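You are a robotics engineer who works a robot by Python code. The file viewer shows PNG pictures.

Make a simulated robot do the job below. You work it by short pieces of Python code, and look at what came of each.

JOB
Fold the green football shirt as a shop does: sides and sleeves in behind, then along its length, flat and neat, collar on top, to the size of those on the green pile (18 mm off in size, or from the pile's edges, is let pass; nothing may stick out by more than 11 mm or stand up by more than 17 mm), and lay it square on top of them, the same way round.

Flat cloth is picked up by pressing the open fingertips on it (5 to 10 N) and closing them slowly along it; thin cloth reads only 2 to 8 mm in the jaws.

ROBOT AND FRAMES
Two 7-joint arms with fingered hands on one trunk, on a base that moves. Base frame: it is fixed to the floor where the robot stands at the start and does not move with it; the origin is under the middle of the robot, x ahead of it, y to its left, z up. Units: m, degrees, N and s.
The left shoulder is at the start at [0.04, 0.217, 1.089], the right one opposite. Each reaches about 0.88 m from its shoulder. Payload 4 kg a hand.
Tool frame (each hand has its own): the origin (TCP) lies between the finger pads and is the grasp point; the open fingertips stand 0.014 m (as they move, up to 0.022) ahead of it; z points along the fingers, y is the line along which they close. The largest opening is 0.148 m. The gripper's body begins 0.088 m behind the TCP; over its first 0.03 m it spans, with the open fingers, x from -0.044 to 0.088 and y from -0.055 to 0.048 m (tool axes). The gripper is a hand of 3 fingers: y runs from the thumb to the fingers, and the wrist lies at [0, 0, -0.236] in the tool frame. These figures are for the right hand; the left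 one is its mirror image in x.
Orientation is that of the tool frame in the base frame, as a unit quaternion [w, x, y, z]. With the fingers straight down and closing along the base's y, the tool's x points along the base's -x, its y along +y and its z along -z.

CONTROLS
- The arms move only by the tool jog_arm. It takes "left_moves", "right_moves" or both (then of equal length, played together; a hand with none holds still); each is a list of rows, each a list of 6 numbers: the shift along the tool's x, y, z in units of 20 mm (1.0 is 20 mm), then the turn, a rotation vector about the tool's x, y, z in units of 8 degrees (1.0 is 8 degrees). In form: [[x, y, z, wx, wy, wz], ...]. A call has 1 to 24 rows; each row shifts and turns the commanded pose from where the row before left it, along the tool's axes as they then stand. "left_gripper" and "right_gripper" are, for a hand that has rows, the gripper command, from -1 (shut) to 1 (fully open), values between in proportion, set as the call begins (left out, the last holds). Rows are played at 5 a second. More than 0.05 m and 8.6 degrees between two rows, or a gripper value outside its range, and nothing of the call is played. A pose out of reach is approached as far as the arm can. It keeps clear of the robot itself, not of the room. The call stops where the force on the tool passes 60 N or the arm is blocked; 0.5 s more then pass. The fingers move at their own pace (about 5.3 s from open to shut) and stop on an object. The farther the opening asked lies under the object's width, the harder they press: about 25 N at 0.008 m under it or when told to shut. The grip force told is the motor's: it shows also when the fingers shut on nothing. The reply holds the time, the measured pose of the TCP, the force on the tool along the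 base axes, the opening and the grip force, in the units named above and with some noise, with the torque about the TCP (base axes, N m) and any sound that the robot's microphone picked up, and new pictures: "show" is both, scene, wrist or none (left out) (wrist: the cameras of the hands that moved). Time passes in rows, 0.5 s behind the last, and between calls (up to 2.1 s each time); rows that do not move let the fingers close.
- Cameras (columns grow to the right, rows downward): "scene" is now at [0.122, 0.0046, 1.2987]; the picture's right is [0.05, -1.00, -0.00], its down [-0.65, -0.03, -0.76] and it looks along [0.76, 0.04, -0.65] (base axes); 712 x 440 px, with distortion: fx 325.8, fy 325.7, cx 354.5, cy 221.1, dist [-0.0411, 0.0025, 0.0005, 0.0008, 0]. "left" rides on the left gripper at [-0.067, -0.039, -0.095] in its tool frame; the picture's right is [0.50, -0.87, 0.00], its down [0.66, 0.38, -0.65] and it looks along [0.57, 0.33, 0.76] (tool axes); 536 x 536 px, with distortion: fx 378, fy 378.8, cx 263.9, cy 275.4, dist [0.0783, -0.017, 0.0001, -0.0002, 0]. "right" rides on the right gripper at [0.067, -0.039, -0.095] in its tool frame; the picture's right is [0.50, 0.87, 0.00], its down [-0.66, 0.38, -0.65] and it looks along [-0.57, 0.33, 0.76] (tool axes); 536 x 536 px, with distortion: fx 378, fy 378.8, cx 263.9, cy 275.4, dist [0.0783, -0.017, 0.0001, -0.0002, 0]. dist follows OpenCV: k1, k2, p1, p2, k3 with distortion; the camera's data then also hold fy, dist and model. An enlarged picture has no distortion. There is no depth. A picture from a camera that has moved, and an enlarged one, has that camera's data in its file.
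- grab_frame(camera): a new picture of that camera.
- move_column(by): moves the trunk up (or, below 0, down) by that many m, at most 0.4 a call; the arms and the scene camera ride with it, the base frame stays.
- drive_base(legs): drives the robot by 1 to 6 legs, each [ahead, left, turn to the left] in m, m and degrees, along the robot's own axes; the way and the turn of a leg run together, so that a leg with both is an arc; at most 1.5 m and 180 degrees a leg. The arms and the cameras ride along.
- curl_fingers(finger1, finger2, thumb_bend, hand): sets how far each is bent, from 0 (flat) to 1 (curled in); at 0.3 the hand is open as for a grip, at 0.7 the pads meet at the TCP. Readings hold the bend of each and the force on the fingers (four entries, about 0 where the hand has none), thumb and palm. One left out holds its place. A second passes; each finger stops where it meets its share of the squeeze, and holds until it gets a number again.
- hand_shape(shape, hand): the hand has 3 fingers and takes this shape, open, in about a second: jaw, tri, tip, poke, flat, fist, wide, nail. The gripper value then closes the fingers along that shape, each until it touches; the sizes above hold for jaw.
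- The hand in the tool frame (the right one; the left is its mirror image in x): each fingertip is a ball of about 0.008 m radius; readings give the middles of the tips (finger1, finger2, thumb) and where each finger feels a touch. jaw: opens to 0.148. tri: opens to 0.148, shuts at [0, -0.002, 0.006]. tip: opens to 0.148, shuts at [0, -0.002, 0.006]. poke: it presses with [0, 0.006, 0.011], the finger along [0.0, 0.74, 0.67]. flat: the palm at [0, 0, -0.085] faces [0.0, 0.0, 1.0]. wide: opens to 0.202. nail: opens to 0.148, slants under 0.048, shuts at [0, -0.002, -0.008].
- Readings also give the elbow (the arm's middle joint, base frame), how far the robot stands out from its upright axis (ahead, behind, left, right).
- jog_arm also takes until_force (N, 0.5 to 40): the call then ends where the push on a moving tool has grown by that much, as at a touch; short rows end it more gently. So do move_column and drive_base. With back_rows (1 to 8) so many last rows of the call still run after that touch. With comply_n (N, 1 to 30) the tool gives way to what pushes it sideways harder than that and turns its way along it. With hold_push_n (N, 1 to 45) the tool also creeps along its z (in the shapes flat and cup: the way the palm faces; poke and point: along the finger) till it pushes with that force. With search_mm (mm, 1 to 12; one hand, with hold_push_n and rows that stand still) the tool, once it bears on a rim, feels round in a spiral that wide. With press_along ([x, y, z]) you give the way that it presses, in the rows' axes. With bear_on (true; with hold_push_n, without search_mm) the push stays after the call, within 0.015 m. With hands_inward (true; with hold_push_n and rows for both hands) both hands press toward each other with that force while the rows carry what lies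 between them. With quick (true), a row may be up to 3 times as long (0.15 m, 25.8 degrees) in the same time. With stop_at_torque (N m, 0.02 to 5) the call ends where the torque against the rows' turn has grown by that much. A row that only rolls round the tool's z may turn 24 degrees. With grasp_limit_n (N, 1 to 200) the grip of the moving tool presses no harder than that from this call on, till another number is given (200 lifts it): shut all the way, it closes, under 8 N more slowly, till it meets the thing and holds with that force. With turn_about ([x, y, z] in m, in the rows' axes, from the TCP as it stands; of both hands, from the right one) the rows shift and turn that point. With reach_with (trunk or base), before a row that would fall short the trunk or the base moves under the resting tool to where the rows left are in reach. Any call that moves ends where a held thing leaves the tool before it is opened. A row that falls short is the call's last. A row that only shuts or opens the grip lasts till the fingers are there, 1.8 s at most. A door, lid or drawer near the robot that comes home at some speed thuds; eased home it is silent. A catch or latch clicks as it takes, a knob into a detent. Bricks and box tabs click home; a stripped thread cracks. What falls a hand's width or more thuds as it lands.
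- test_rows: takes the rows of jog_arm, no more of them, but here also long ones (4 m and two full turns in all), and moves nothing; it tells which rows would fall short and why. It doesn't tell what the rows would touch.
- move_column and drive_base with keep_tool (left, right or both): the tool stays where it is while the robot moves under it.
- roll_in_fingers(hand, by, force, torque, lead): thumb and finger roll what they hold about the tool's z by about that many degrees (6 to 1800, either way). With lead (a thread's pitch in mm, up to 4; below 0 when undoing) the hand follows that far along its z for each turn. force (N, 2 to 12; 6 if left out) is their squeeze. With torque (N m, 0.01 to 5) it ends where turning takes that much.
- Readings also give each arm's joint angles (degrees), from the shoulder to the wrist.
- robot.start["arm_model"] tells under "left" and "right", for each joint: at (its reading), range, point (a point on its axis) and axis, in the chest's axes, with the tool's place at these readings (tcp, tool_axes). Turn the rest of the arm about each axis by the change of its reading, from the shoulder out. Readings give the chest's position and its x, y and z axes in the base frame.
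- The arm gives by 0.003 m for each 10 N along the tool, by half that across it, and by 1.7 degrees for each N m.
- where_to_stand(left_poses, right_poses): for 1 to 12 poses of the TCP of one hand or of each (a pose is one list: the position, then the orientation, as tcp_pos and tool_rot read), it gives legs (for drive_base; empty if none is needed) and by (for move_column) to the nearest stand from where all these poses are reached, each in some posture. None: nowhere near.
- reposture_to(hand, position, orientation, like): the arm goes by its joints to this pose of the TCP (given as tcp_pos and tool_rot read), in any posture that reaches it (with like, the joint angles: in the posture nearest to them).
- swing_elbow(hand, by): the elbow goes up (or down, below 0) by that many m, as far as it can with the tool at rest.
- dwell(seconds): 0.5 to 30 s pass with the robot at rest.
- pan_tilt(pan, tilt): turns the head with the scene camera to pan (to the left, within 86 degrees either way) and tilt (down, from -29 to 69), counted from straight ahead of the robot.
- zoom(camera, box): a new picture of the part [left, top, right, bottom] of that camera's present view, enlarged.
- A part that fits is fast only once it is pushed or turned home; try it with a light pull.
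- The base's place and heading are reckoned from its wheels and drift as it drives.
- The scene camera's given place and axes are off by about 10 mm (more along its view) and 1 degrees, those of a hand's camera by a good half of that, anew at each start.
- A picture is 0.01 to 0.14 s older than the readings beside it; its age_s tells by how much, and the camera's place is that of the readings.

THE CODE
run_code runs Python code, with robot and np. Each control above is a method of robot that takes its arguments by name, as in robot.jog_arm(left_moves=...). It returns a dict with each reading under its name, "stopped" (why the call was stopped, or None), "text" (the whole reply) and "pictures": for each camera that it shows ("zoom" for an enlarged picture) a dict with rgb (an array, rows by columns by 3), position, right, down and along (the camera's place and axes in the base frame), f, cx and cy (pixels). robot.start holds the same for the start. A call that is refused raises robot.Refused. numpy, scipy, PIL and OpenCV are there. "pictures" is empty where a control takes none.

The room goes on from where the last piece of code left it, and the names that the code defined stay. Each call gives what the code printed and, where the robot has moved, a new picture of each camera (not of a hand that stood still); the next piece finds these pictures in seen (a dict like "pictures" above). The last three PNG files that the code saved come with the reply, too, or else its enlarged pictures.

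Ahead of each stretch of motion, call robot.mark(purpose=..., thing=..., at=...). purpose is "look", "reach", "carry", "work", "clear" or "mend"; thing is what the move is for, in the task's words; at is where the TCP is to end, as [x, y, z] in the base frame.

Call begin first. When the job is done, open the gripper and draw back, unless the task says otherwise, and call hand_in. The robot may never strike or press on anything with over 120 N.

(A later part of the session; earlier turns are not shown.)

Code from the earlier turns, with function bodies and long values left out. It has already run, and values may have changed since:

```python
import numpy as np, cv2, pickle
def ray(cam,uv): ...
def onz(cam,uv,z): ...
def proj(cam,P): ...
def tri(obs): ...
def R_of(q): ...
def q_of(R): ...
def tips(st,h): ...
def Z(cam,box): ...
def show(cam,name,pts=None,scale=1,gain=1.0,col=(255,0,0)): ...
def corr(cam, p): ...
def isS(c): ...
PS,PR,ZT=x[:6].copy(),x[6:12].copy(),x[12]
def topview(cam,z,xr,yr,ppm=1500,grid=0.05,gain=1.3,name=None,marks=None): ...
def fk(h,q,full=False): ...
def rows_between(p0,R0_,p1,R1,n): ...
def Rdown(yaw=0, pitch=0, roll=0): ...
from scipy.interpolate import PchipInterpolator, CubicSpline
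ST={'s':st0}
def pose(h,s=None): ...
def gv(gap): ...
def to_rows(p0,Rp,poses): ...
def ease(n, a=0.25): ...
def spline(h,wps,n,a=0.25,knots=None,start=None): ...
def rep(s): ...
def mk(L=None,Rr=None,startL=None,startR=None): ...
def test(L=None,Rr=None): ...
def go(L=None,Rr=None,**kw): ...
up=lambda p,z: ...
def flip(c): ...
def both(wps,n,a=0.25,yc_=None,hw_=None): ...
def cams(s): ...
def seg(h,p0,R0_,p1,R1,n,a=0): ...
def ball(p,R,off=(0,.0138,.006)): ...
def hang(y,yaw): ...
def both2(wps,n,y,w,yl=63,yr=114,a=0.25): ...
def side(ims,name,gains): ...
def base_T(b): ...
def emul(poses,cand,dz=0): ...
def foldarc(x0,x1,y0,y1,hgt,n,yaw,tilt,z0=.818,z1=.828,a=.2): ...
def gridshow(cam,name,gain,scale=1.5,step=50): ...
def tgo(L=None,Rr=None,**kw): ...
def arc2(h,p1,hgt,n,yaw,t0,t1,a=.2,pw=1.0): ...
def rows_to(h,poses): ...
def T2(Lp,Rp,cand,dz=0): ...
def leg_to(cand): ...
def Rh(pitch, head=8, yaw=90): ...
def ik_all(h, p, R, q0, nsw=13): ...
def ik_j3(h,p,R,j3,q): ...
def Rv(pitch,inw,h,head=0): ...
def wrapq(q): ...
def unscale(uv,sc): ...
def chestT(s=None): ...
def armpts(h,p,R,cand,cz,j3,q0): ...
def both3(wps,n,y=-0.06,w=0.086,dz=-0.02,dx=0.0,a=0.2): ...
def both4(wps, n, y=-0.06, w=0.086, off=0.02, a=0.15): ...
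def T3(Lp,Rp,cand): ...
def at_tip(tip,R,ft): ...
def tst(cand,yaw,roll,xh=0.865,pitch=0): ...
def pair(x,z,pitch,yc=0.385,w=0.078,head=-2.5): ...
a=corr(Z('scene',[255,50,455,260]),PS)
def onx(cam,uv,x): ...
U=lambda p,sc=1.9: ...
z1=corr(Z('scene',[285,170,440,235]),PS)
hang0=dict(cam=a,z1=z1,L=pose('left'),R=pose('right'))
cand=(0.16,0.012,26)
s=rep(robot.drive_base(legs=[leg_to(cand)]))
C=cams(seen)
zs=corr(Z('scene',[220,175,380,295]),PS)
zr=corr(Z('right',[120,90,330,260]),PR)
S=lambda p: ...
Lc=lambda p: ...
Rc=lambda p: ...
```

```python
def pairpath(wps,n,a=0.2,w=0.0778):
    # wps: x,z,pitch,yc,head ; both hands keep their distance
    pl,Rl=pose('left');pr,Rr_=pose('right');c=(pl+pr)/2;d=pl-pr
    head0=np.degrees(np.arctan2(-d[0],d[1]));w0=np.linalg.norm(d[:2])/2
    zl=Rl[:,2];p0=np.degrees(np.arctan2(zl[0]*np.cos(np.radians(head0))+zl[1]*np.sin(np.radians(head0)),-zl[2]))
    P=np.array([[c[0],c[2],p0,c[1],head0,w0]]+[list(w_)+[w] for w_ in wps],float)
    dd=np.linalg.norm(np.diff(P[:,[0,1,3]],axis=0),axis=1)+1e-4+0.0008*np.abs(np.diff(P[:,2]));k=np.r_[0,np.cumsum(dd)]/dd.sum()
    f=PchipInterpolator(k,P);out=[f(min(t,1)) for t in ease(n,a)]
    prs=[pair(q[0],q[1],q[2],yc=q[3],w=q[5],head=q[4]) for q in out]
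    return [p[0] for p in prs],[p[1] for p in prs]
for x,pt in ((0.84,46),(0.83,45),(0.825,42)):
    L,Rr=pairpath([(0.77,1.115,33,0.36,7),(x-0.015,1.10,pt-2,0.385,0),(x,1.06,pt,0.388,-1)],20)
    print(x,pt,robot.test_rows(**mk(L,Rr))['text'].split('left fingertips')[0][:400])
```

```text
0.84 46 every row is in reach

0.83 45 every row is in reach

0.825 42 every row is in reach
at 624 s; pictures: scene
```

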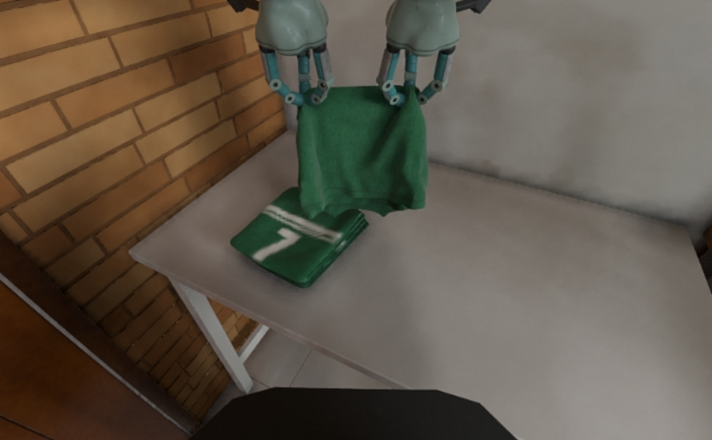

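```python
L,Rr=pairpath([(0.77,1.118,33,0.36,7),(0.825,1.105,43,0.385,0),(0.84,1.08,46,0.388,-1)],20)
s=tgo(L,Rr)
C=cams({h:robot.grab_frame(camera=h)['pictures'][h] for h in ('left','right')})
a=corr(Z('scene',[220,60,440,295]),PS);show(a,'a.png',gain=3.2,scale=2)
show(C['left'],'b.png',scale=1.5,gain=5);show(C['right'],'c.png',scale=1.5,gain=2.4)
```

```text
t 628.7 stopped None base [0.1571, 0.0155, 25.9] chest z 1.0914
left [0.8432, 0.4673, 1.08] z [ 0.72 -0.01 -0.7 ] y [-0.7   0.01 -0.72] F [1.9, -4.1, -3.0] gap 0.0057 gf 25.2 ff [0.0, 0.1, 0.0, 0.1, 0.1, 0.0] q [106.5, 9.6, -99.9, 29.9, -87.4, 64.4, -25.5] elb [0.401, 0.409, 1.191]
right [0.8389, 0.3127, 1.0795] z [ 0.72 -0.01 -0.7 ] y [-0.7   0.01 -0.72] F [3.4, 3.3, 3.0] gap 0.013 gf 25.0 ff [0.0, 0.1, 0.1, 0.0, 0.0, 0.1] q [116.4, -9.9, -122.3, 41.6, -116.3, 88.3, 51.2] elb [0.544, 0.059, 1.236]
at 629 s; pictures: scene, right, left, a.png, b.png, c.png
```

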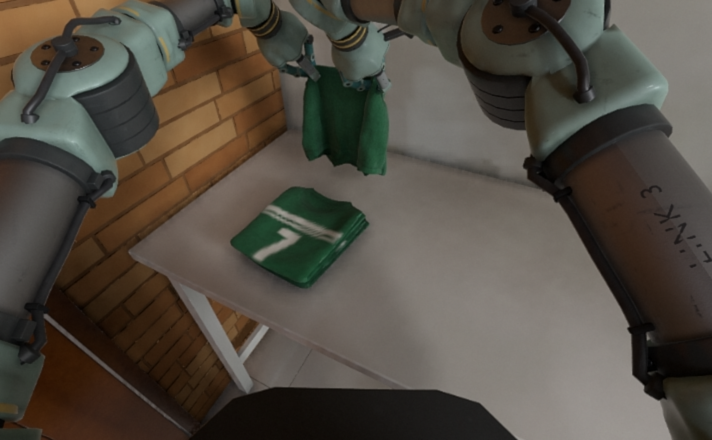

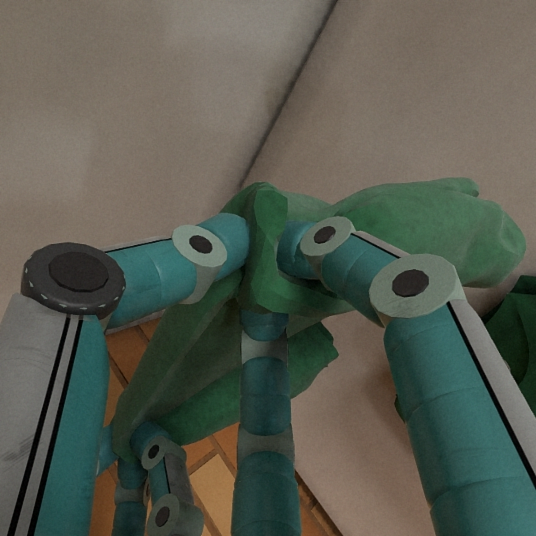

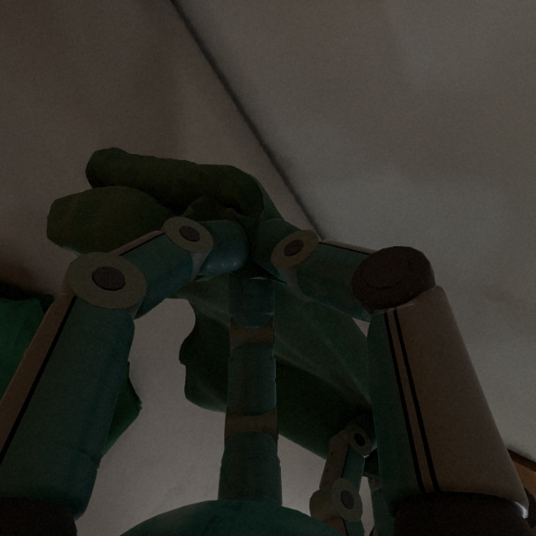

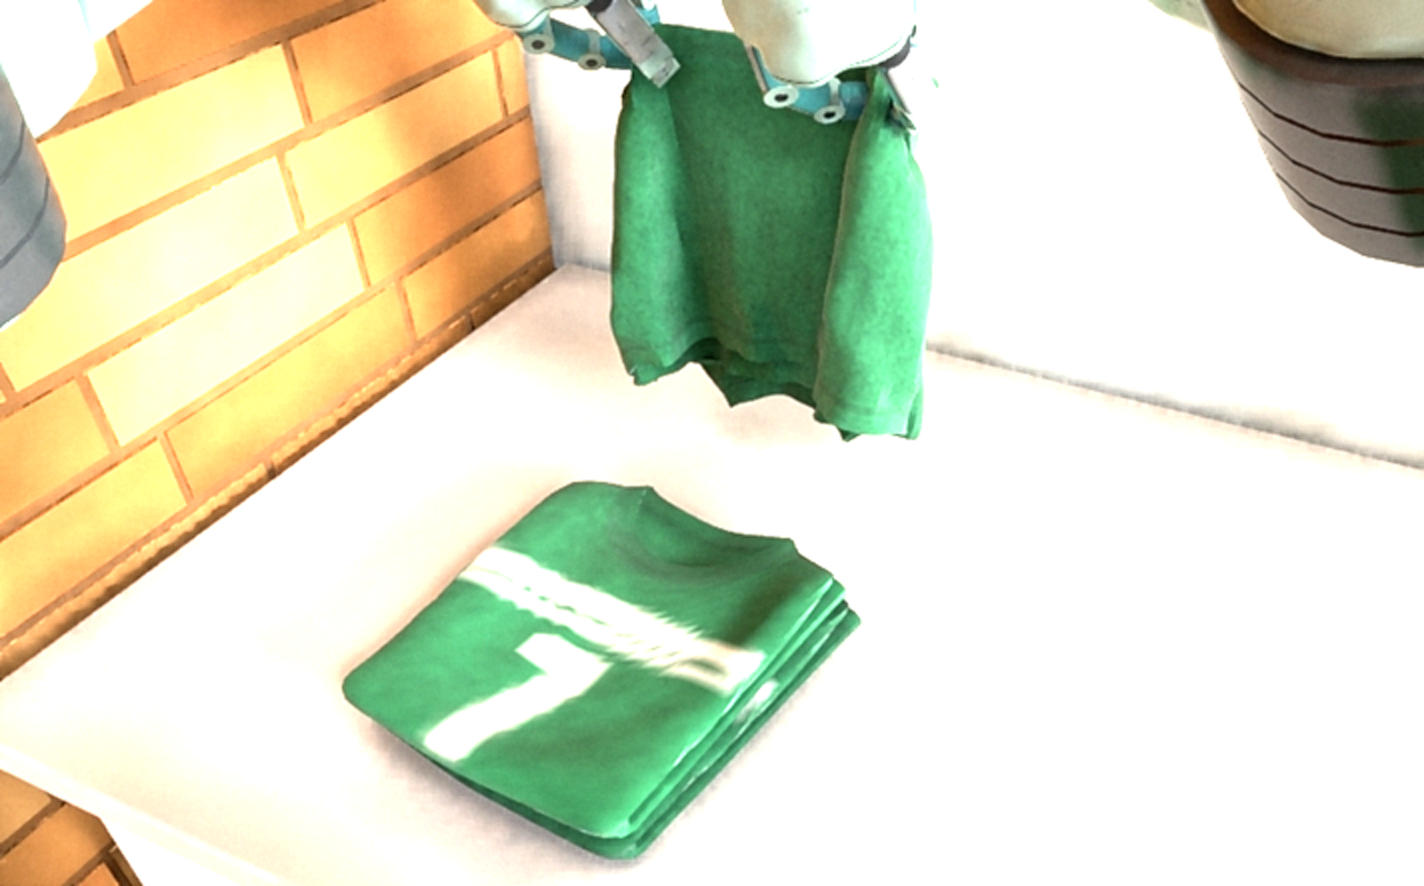

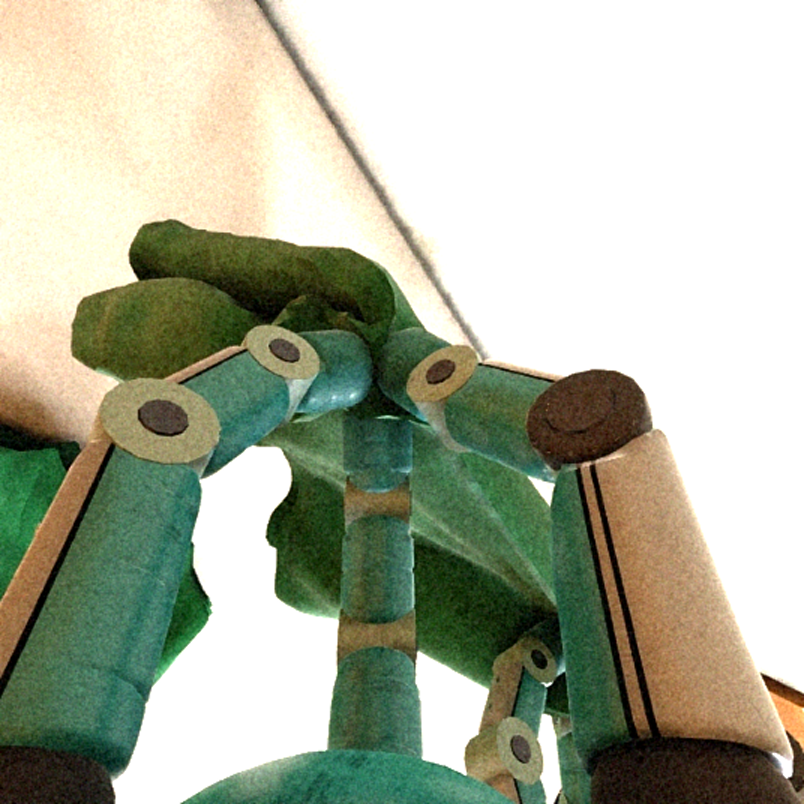

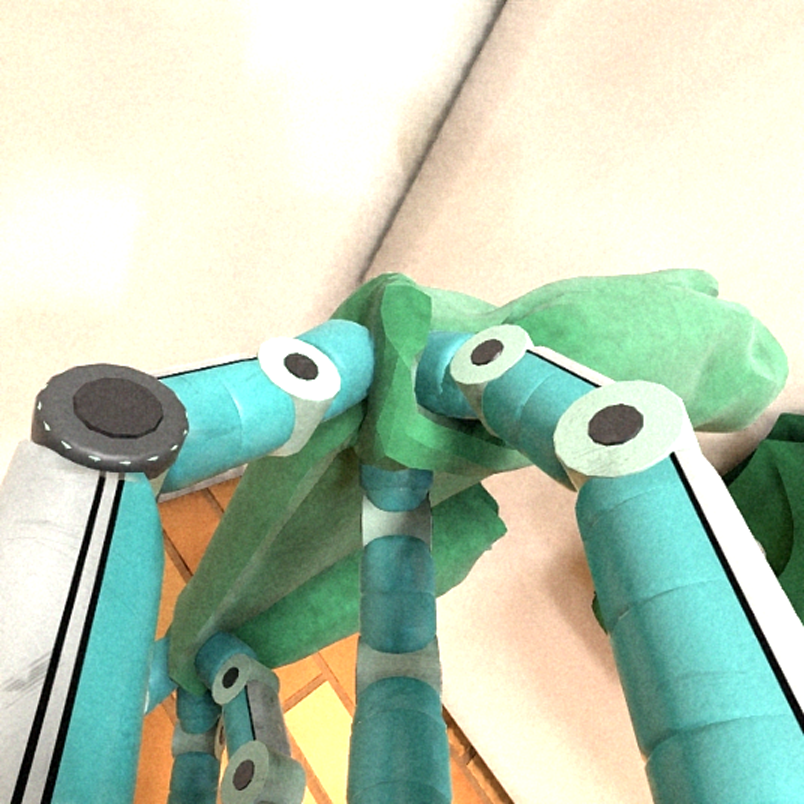

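```python
def frameLR(pl,pr):
    c=(pl+pr)/2;u=pl-pr;u[2]=0;u/=np.linalg.norm(u);ax=np.array([u[1],-u[0],0]);return c,np.array([ax,u,[0,0,1]]).T
c0_,F0=frameLR(hang0['L'][0].copy(),hang0['R'][0].copy());c1_,F1=frameLR(pose('left')[0],pose('right')[0])
def movecam(cam,c0,F0,c1,F1):
    M=F1@F0.T;d=dict(cam);d['position']=c1+M@(cam['position']-c0)
    for k in ('right','down','along'): d[k]=M@cam[k]
    return d
h0=movecam(hang0['z1'],c0_,F0,c1_,F1)
for nm,o in (('L tip',[(h0,unscale((452,587),2)),(a,unscale((731,406),2))]),('R tip',[(h0,unscale((900,578),2)),(a,unscale((848,442),2))]),
             ('hem L corner',[(h0,unscale((208,595),2)),(a,unscale((640,386),2))]),('hem L corner (right cam)',[(C['right'],unscale((505,533),1.5)),(a,unscale((640,386),2))]),
             ('hem mid front',[(h0,unscale((655,400),2)),(a,unscale((752,362),2))]),('hem R',[(C['left'],unscale((277,598),1.5)),(a,unscale((845,430),2))]),
             ('R shoulder',[(C['right'],unscale((715,285),1.5)),(a,unscale((917,438),2))])):
    P_,e=tri(o);print(nm,P_.round(3),'below hands',round(c1_[2]-P_[2],3),[x.tolist() for x in e])
z1=corr(Z('scene',[295,135,400,185]),PS);show(z1,'a.png',gain=3.6,scale=1.8)
```

```text
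L tip [0.855 0.433 0.834] below hands 0.246 [[4.7, -23.8], [-3.6, 6.9]]
R tip [0.842 0.336 0.845] below hands 0.235 [[3.4, -19.1], [-2.8, 5.8]]
hem L corner [0.822 0.481 0.858] below hands 0.222 [[3.4, -18.4], [-2.6, 5.1]]
hem L corner (right cam) [0.818 0.47  0.869] below hands 0.211 [[-1.9, 2.3], [1.8, 1.3]]
hem mid front [0.819 0.39  0.906] below hands 0.174 [[1.3, -9.9], [-1.2, 2.9]]
hem R [0.787 0.311 0.902] below hands 0.178 [[3.6, -0.2], [-2.2, 1.4]]
R shoulder [0.834 0.283 0.879] below hands 0.201 [[0.3, -0.5], [-0.3, -0.0]]
at 629 s; pictures: a.png
```

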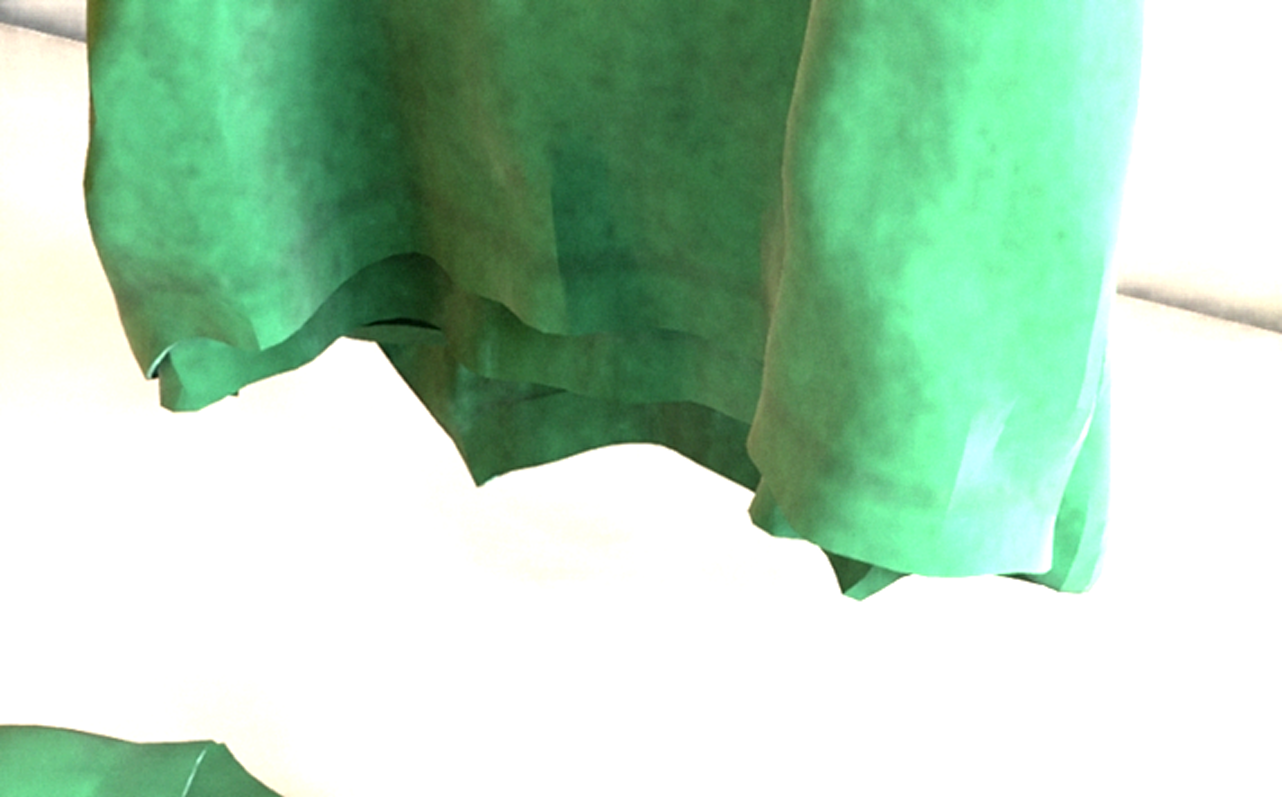

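```python
import inspect
g={k:robot.grab_frame(camera=k)['pictures'][k] for k in ('scene','left','right')}
C=cams(g)
zs=corr(Z('scene',[230,20,500,290]),PS)
show(zs,'a.png',gain=2.8)
show(C['left'],'b.png',gain=4,scale=1.5)
show(C['right'],'c.png',gain=2.4,scale=1.5)
s=ST['s']
print(tips(s,'left'),tips(s,'right'))
print(C['scene']['position'],C['left']['position'],C['right']['position'])
```

```text
[[0.8444 0.4746 1.0731]
 [0.8438 0.457  1.0716]
 [0.8523 0.4669 1.0823]] [[0.8396 0.3069 1.0735]
 [0.837  0.3246 1.0732]
 [0.8505 0.3128 1.0855]]
[0.2592 0.0617 1.2999] [0.8036 0.5358 1.1743] [0.7971 0.244  1.1742]
at 629 s; pictures: a.png, b.png, c.png
```

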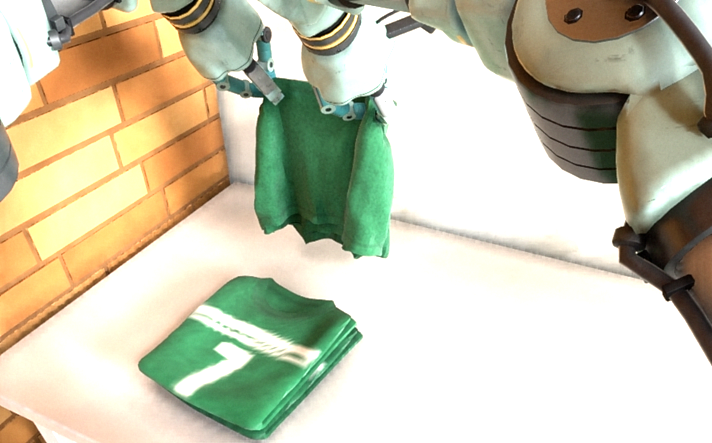

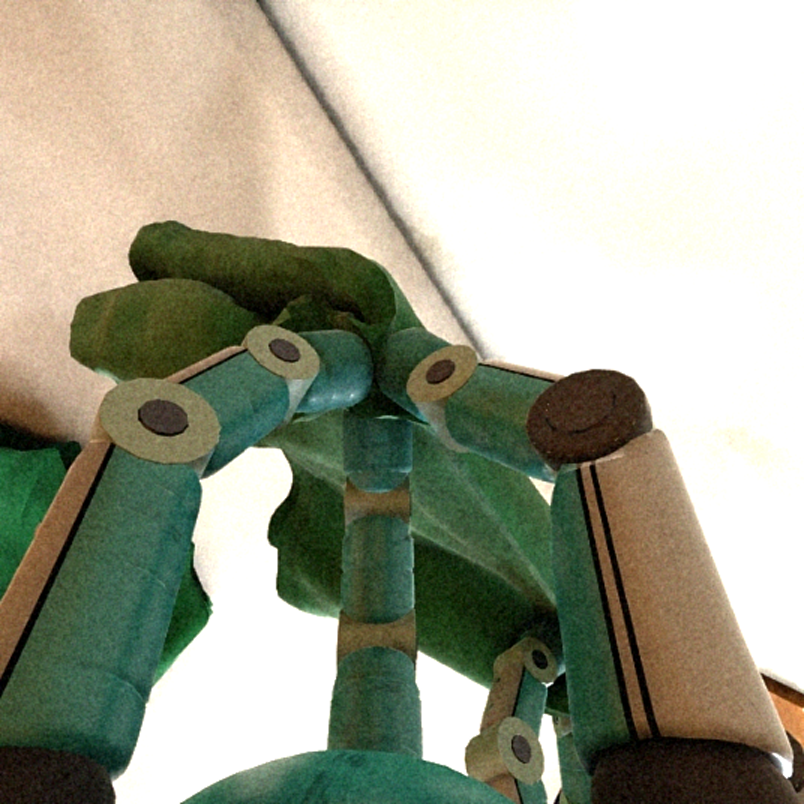

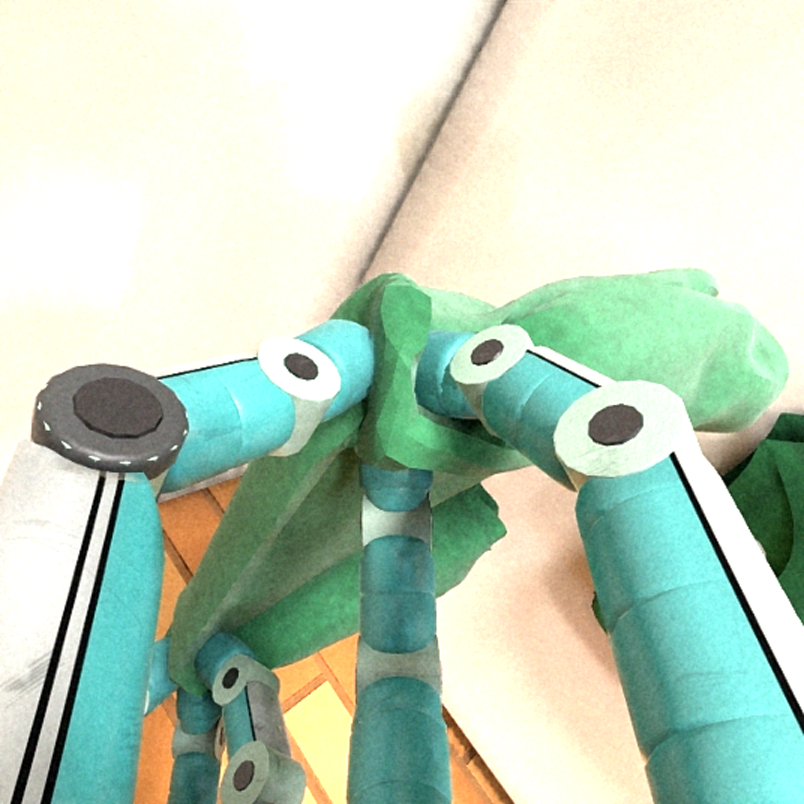

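```python
robot.mark(purpose='carry',thing='folded green shirt onto the green pile',at=[0.555,0.392,0.865])
L,Rr=pairpath([(0.832,1.045,46,0.389,-1),(0.808,1.015,45,0.389,-1),(0.775,1.003,43,0.389,-1),(0.735,1.0,41,0.39,-1)],14,a=0.2)
s=tgo(L,Rr)
zs=corr(Z('scene',[230,60,480,290]),PS)
show(zs,'a.png',gain=2.8)
```

```text
t 632.6 stopped None base [0.1571, 0.0155, 25.9] chest z 1.0913
left [0.7349, 0.4681, 0.999] z [ 0.66 -0.01 -0.75] y [-0.75  0.02 -0.66] F [1.8, -4.0, -3.1] gap 0.0057 gf 25.2 ff [0.1, 0.1, 0.1, 0.0, 0.1, 0.0] q [109.1, 32.8, -108.0, 78.3, -101.4, 54.3, 6.6] elb [0.299, 0.517, 1.189]
right [0.7336, 0.3121, 1.0003] z [ 0.66 -0.01 -0.75] y [-0.75  0.01 -0.66] F [3.9, 3.8, 2.6] gap 0.013 gf 25.0 ff [0.1, 0.1, 0.0, 0.1, 0.1, 0.0] q [118.8, -6.8, -120.6, 71.7, -120.0, 91.1, 76.3] elb [0.549, 0.041, 1.252]
at 633 s; pictures: scene, right, left, a.png
```

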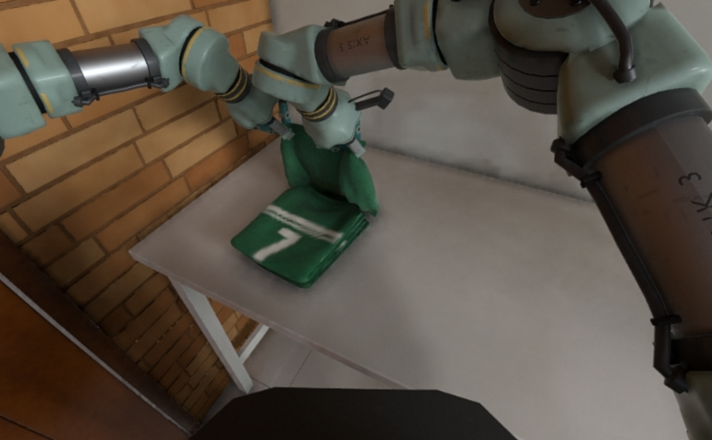

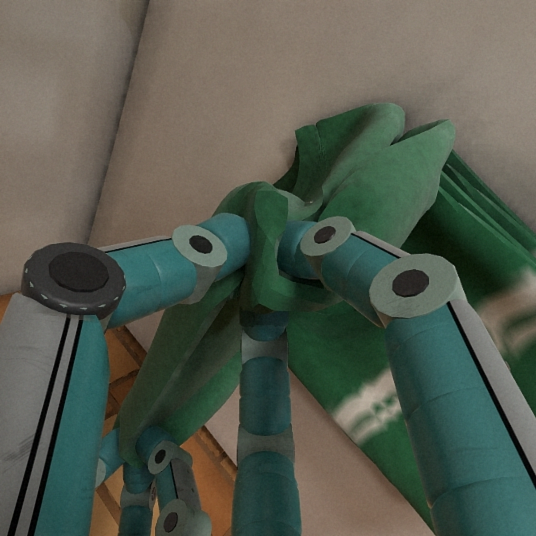

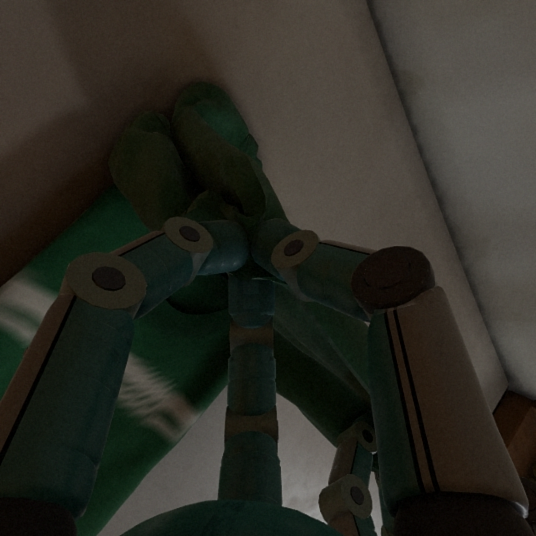

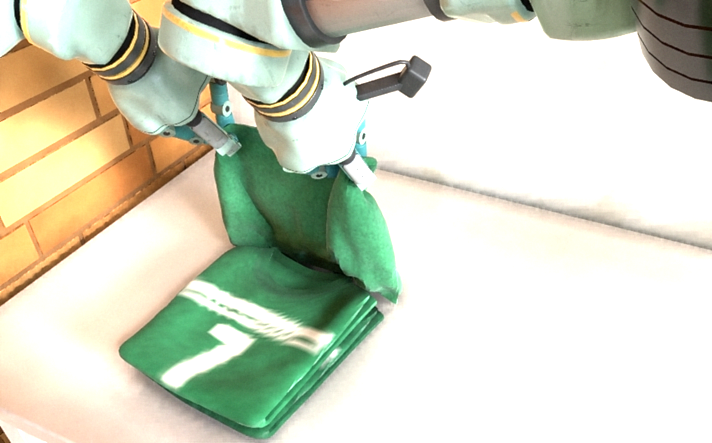

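```python
C=cams(seen)
show(C['right'],'b.png',gain=2.2,scale=2)
show(C['left'],'c.png',gain=5,scale=2)
zs2=corr(Z('scene',[270,130,400,250]),PS)
show(zs2,'a.png',gain=3)
print(tri([(zs,(397,302)),(C['right'],(452,122))]))
for nm,cam,uv in [('r shoulder',C['right'],(403,112)),('r collar',C['right'],(298,127)),('l hem',C['left'],(112,160)),('l sh',C['left'],(185,90))]:
    print(nm,[onz(cam,uv,z).round(3) for z in (0.81,0.83,0.85)])
```

```text
(array([0.7488, 0.26  , 0.8298]), [array([1., 0.]), array([-0.8,  2.1])])
r shoulder [array([[0.783, 0.272, 0.81 ]]), array([[0.777, 0.27 , 0.83 ]]), array([[0.771, 0.268, 0.85 ]])]
r collar [array([[0.846, 0.324, 0.81 ]]), array([[0.836, 0.318, 0.83 ]]), array([[0.826, 0.313, 0.85 ]])]
l hem [array([[0.759, 0.49 , 0.81 ]]), array([[0.755, 0.493, 0.83 ]]), array([[0.751, 0.496, 0.85 ]])]
l sh [array([[0.834, 0.491, 0.81 ]]), array([[0.825, 0.495, 0.83 ]]), array([[0.816, 0.498, 0.85 ]])]
at 633 s; pictures: b.png, c.png, a.png
```

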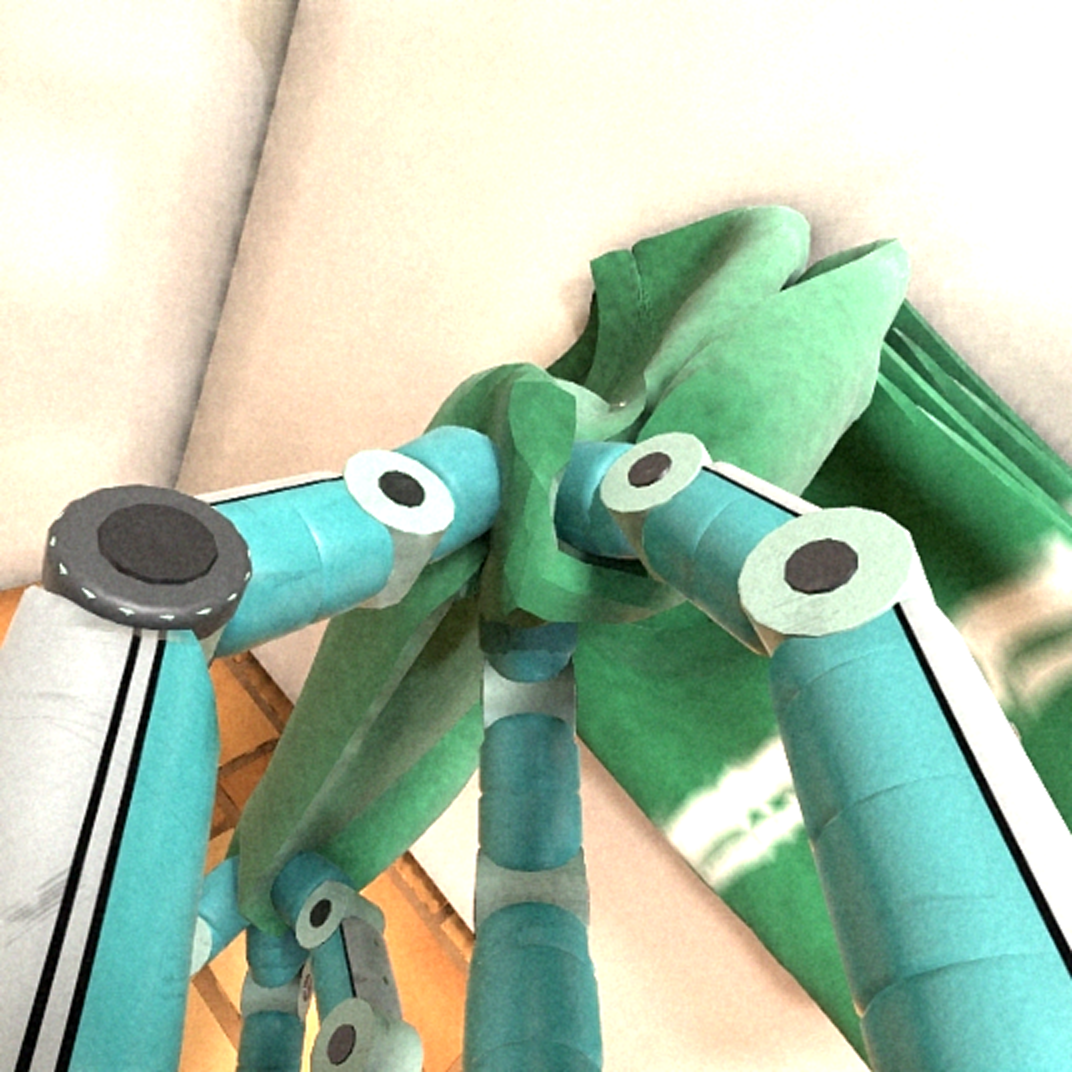

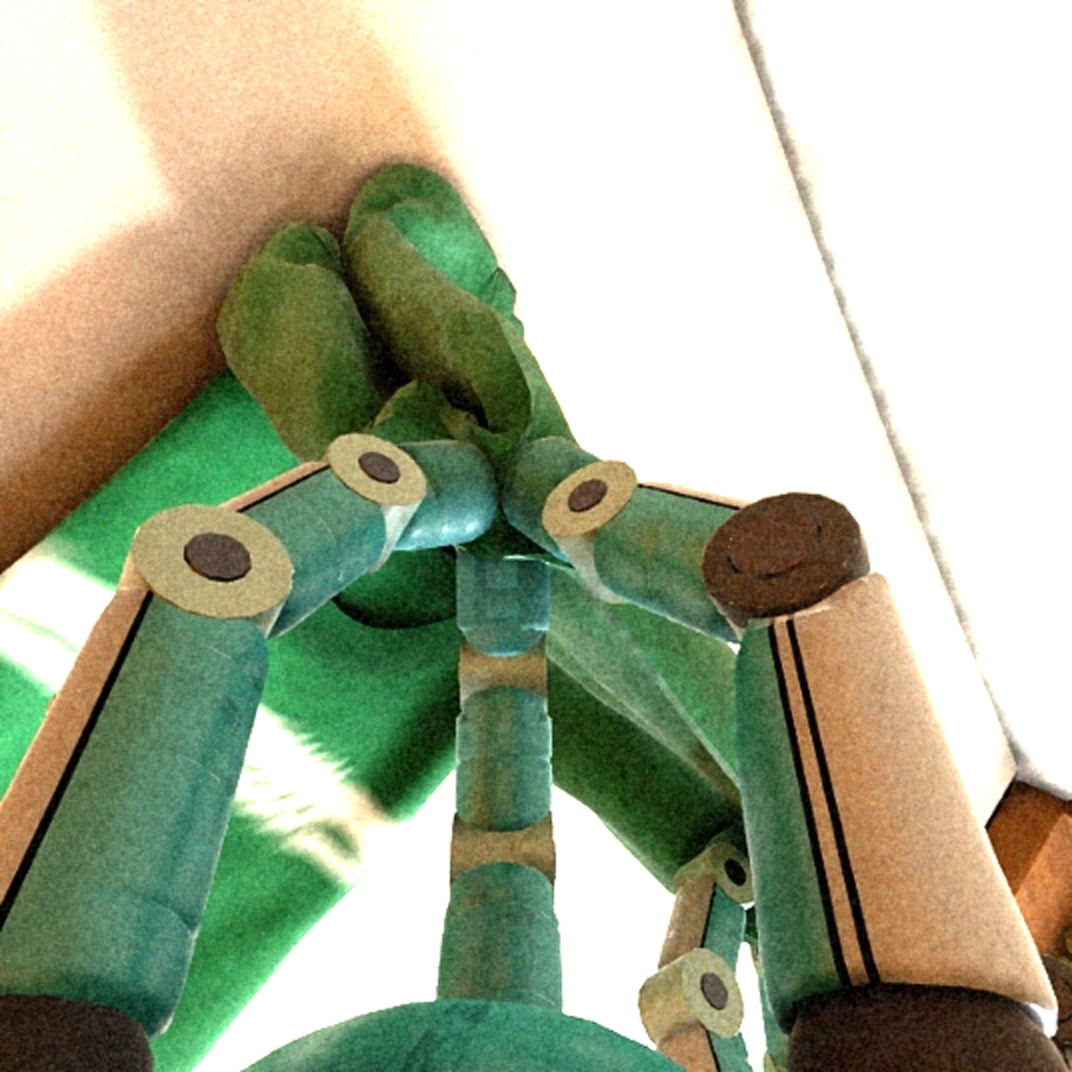

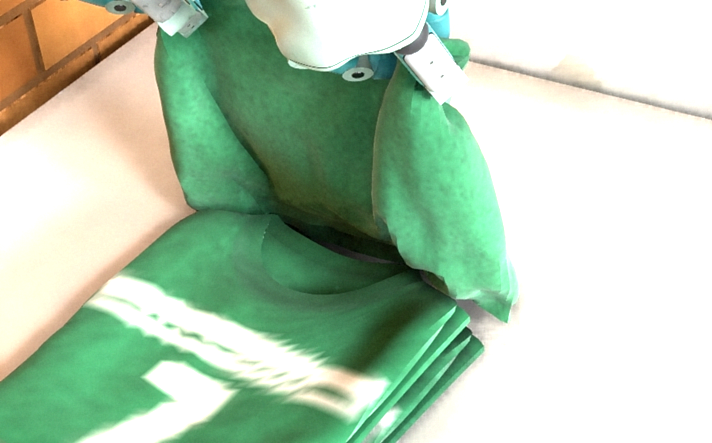

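```python
L,Rr=pairpath([(0.69,0.995,38,0.394,-1),(0.635,0.96,33,0.397,-1),(0.595,0.915,28,0.397,-1),(0.575,0.885,25,0.395,-1)],14,a=0.2)
s=tgo(L,Rr)
C=cams(seen)
zs=corr(Z('scene',[200,120,420,310]),PS)
show(zs,'a.png',gain=2.8)
show(C['right'],'b.png',gain=2.2,scale=2)
show(C['left'],'c.png',gain=5,scale=2)
```

```text
t 637.2 stopped None base [0.1571, 0.0155, 25.9] chest z 1.0917
left [0.5763, 0.4719, 0.8854] z [ 0.42 -0.01 -0.91] y [-0.91  0.01 -0.42] F [1.4, -2.7, -1.2] gap 0.0057 gf 24.5 ff [0.0, 0.0, 0.0, 0.1, 0.1, 0.0] q [110.5, 47.1, -118.4, 104.4, -109.1, 60.9, 15.3] elb [0.219, 0.563, 1.173]
right [0.5734, 0.3183, 0.885] z [ 0.42 -0.01 -0.91] y [-0.91  0.02 -0.42] F [3.2, 2.4, 2.4] gap 0.013 gf 24.9 ff [0.0, 0.0, 0.0, 0.0, 0.0, 0.1] q [110.6, -10.6, -113.6, 86.9, -117.3, 92.9, 95.0] elb [0.55, 0.069, 1.206]
at 637 s; pictures: scene, right, left, a.png, b.png, c.png
```

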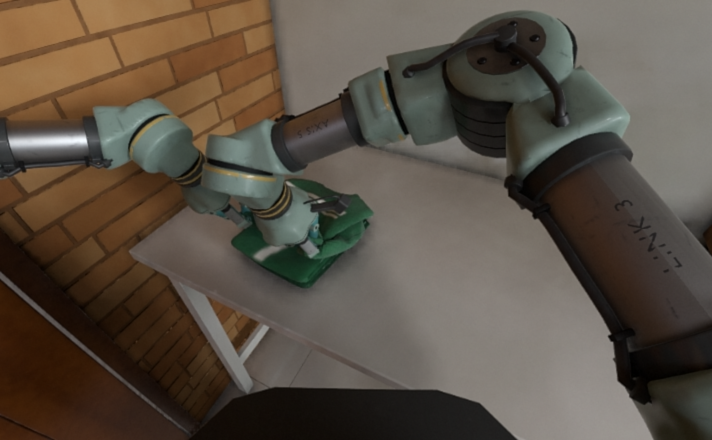

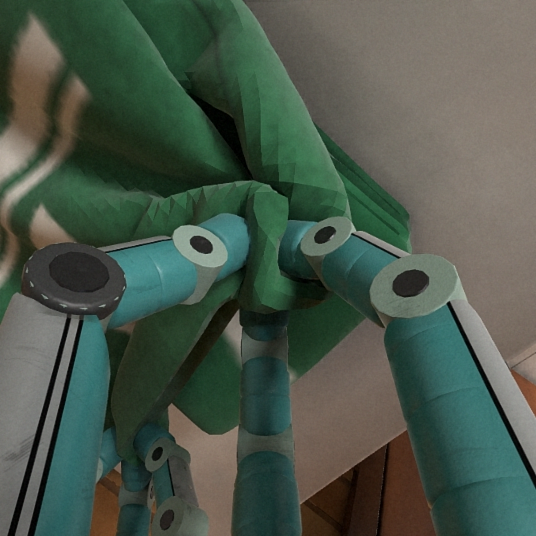

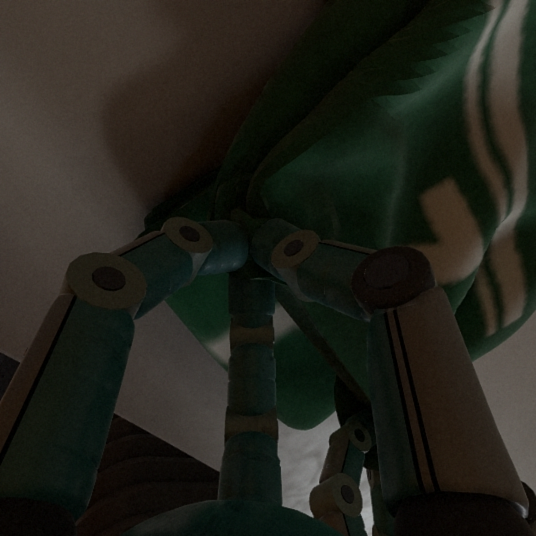

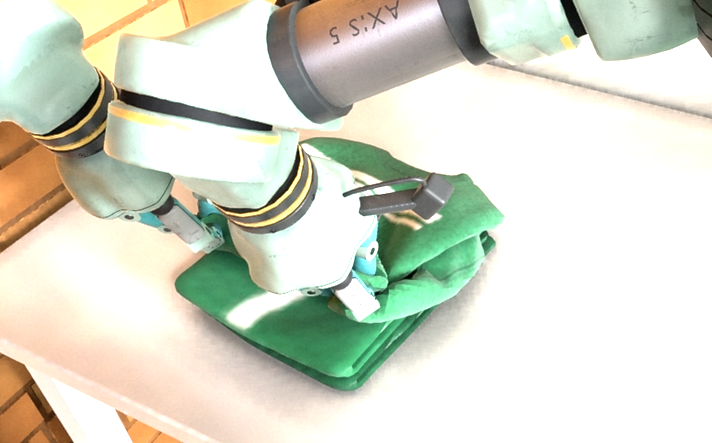

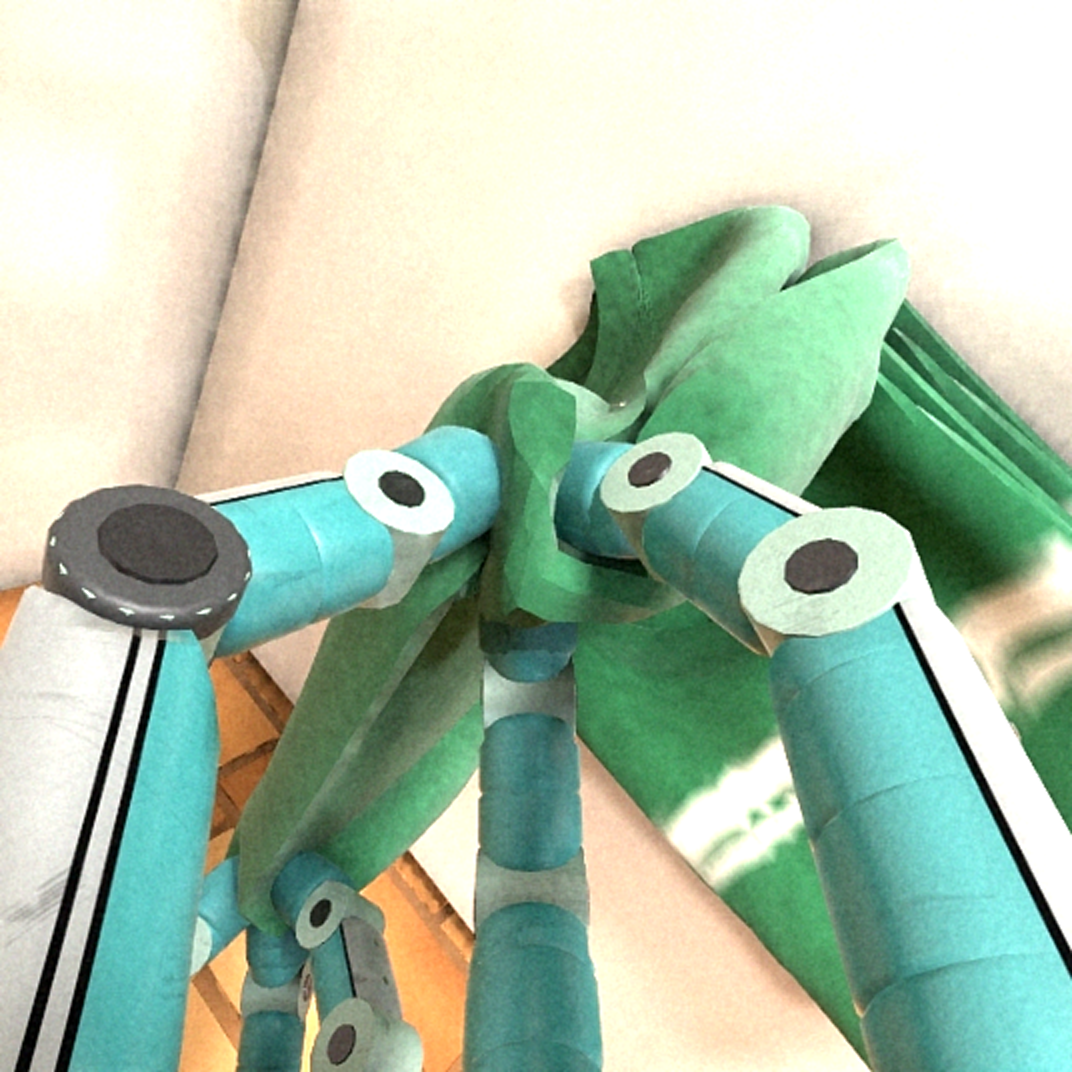

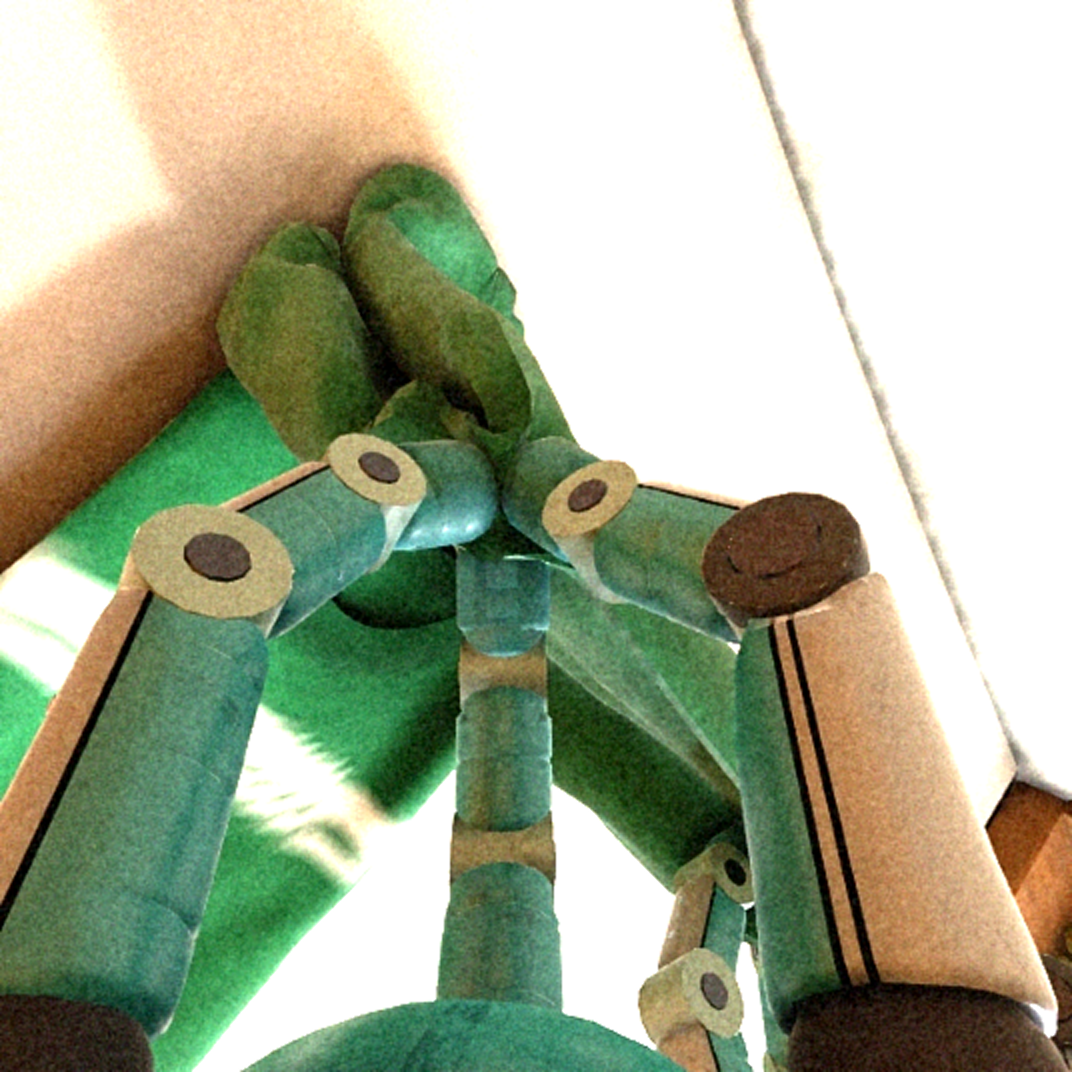

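```python
C=cams(seen)
print(C['right']['position'],C['left']['position'])
zs=corr(Z('scene',[270,160,390,280]),PS)
show(zs,'a.png',gain=2.8,scale=1.6)
show(C['right'],'b.png',gain=2.2,scale=2)
show(C['left'],'c.png',gain=5,scale=2)
s=ST['s'];print(s['t'],pose('left')[0],pose('right')[0])
```

```text
[0.5676 0.249  0.9885] [0.573  0.5398 0.9879]
637.2 [0.5763 0.4719 0.8854] [0.5734 0.3183 0.885 ]
at 637 s; pictures: a.png, b.png, c.png
```

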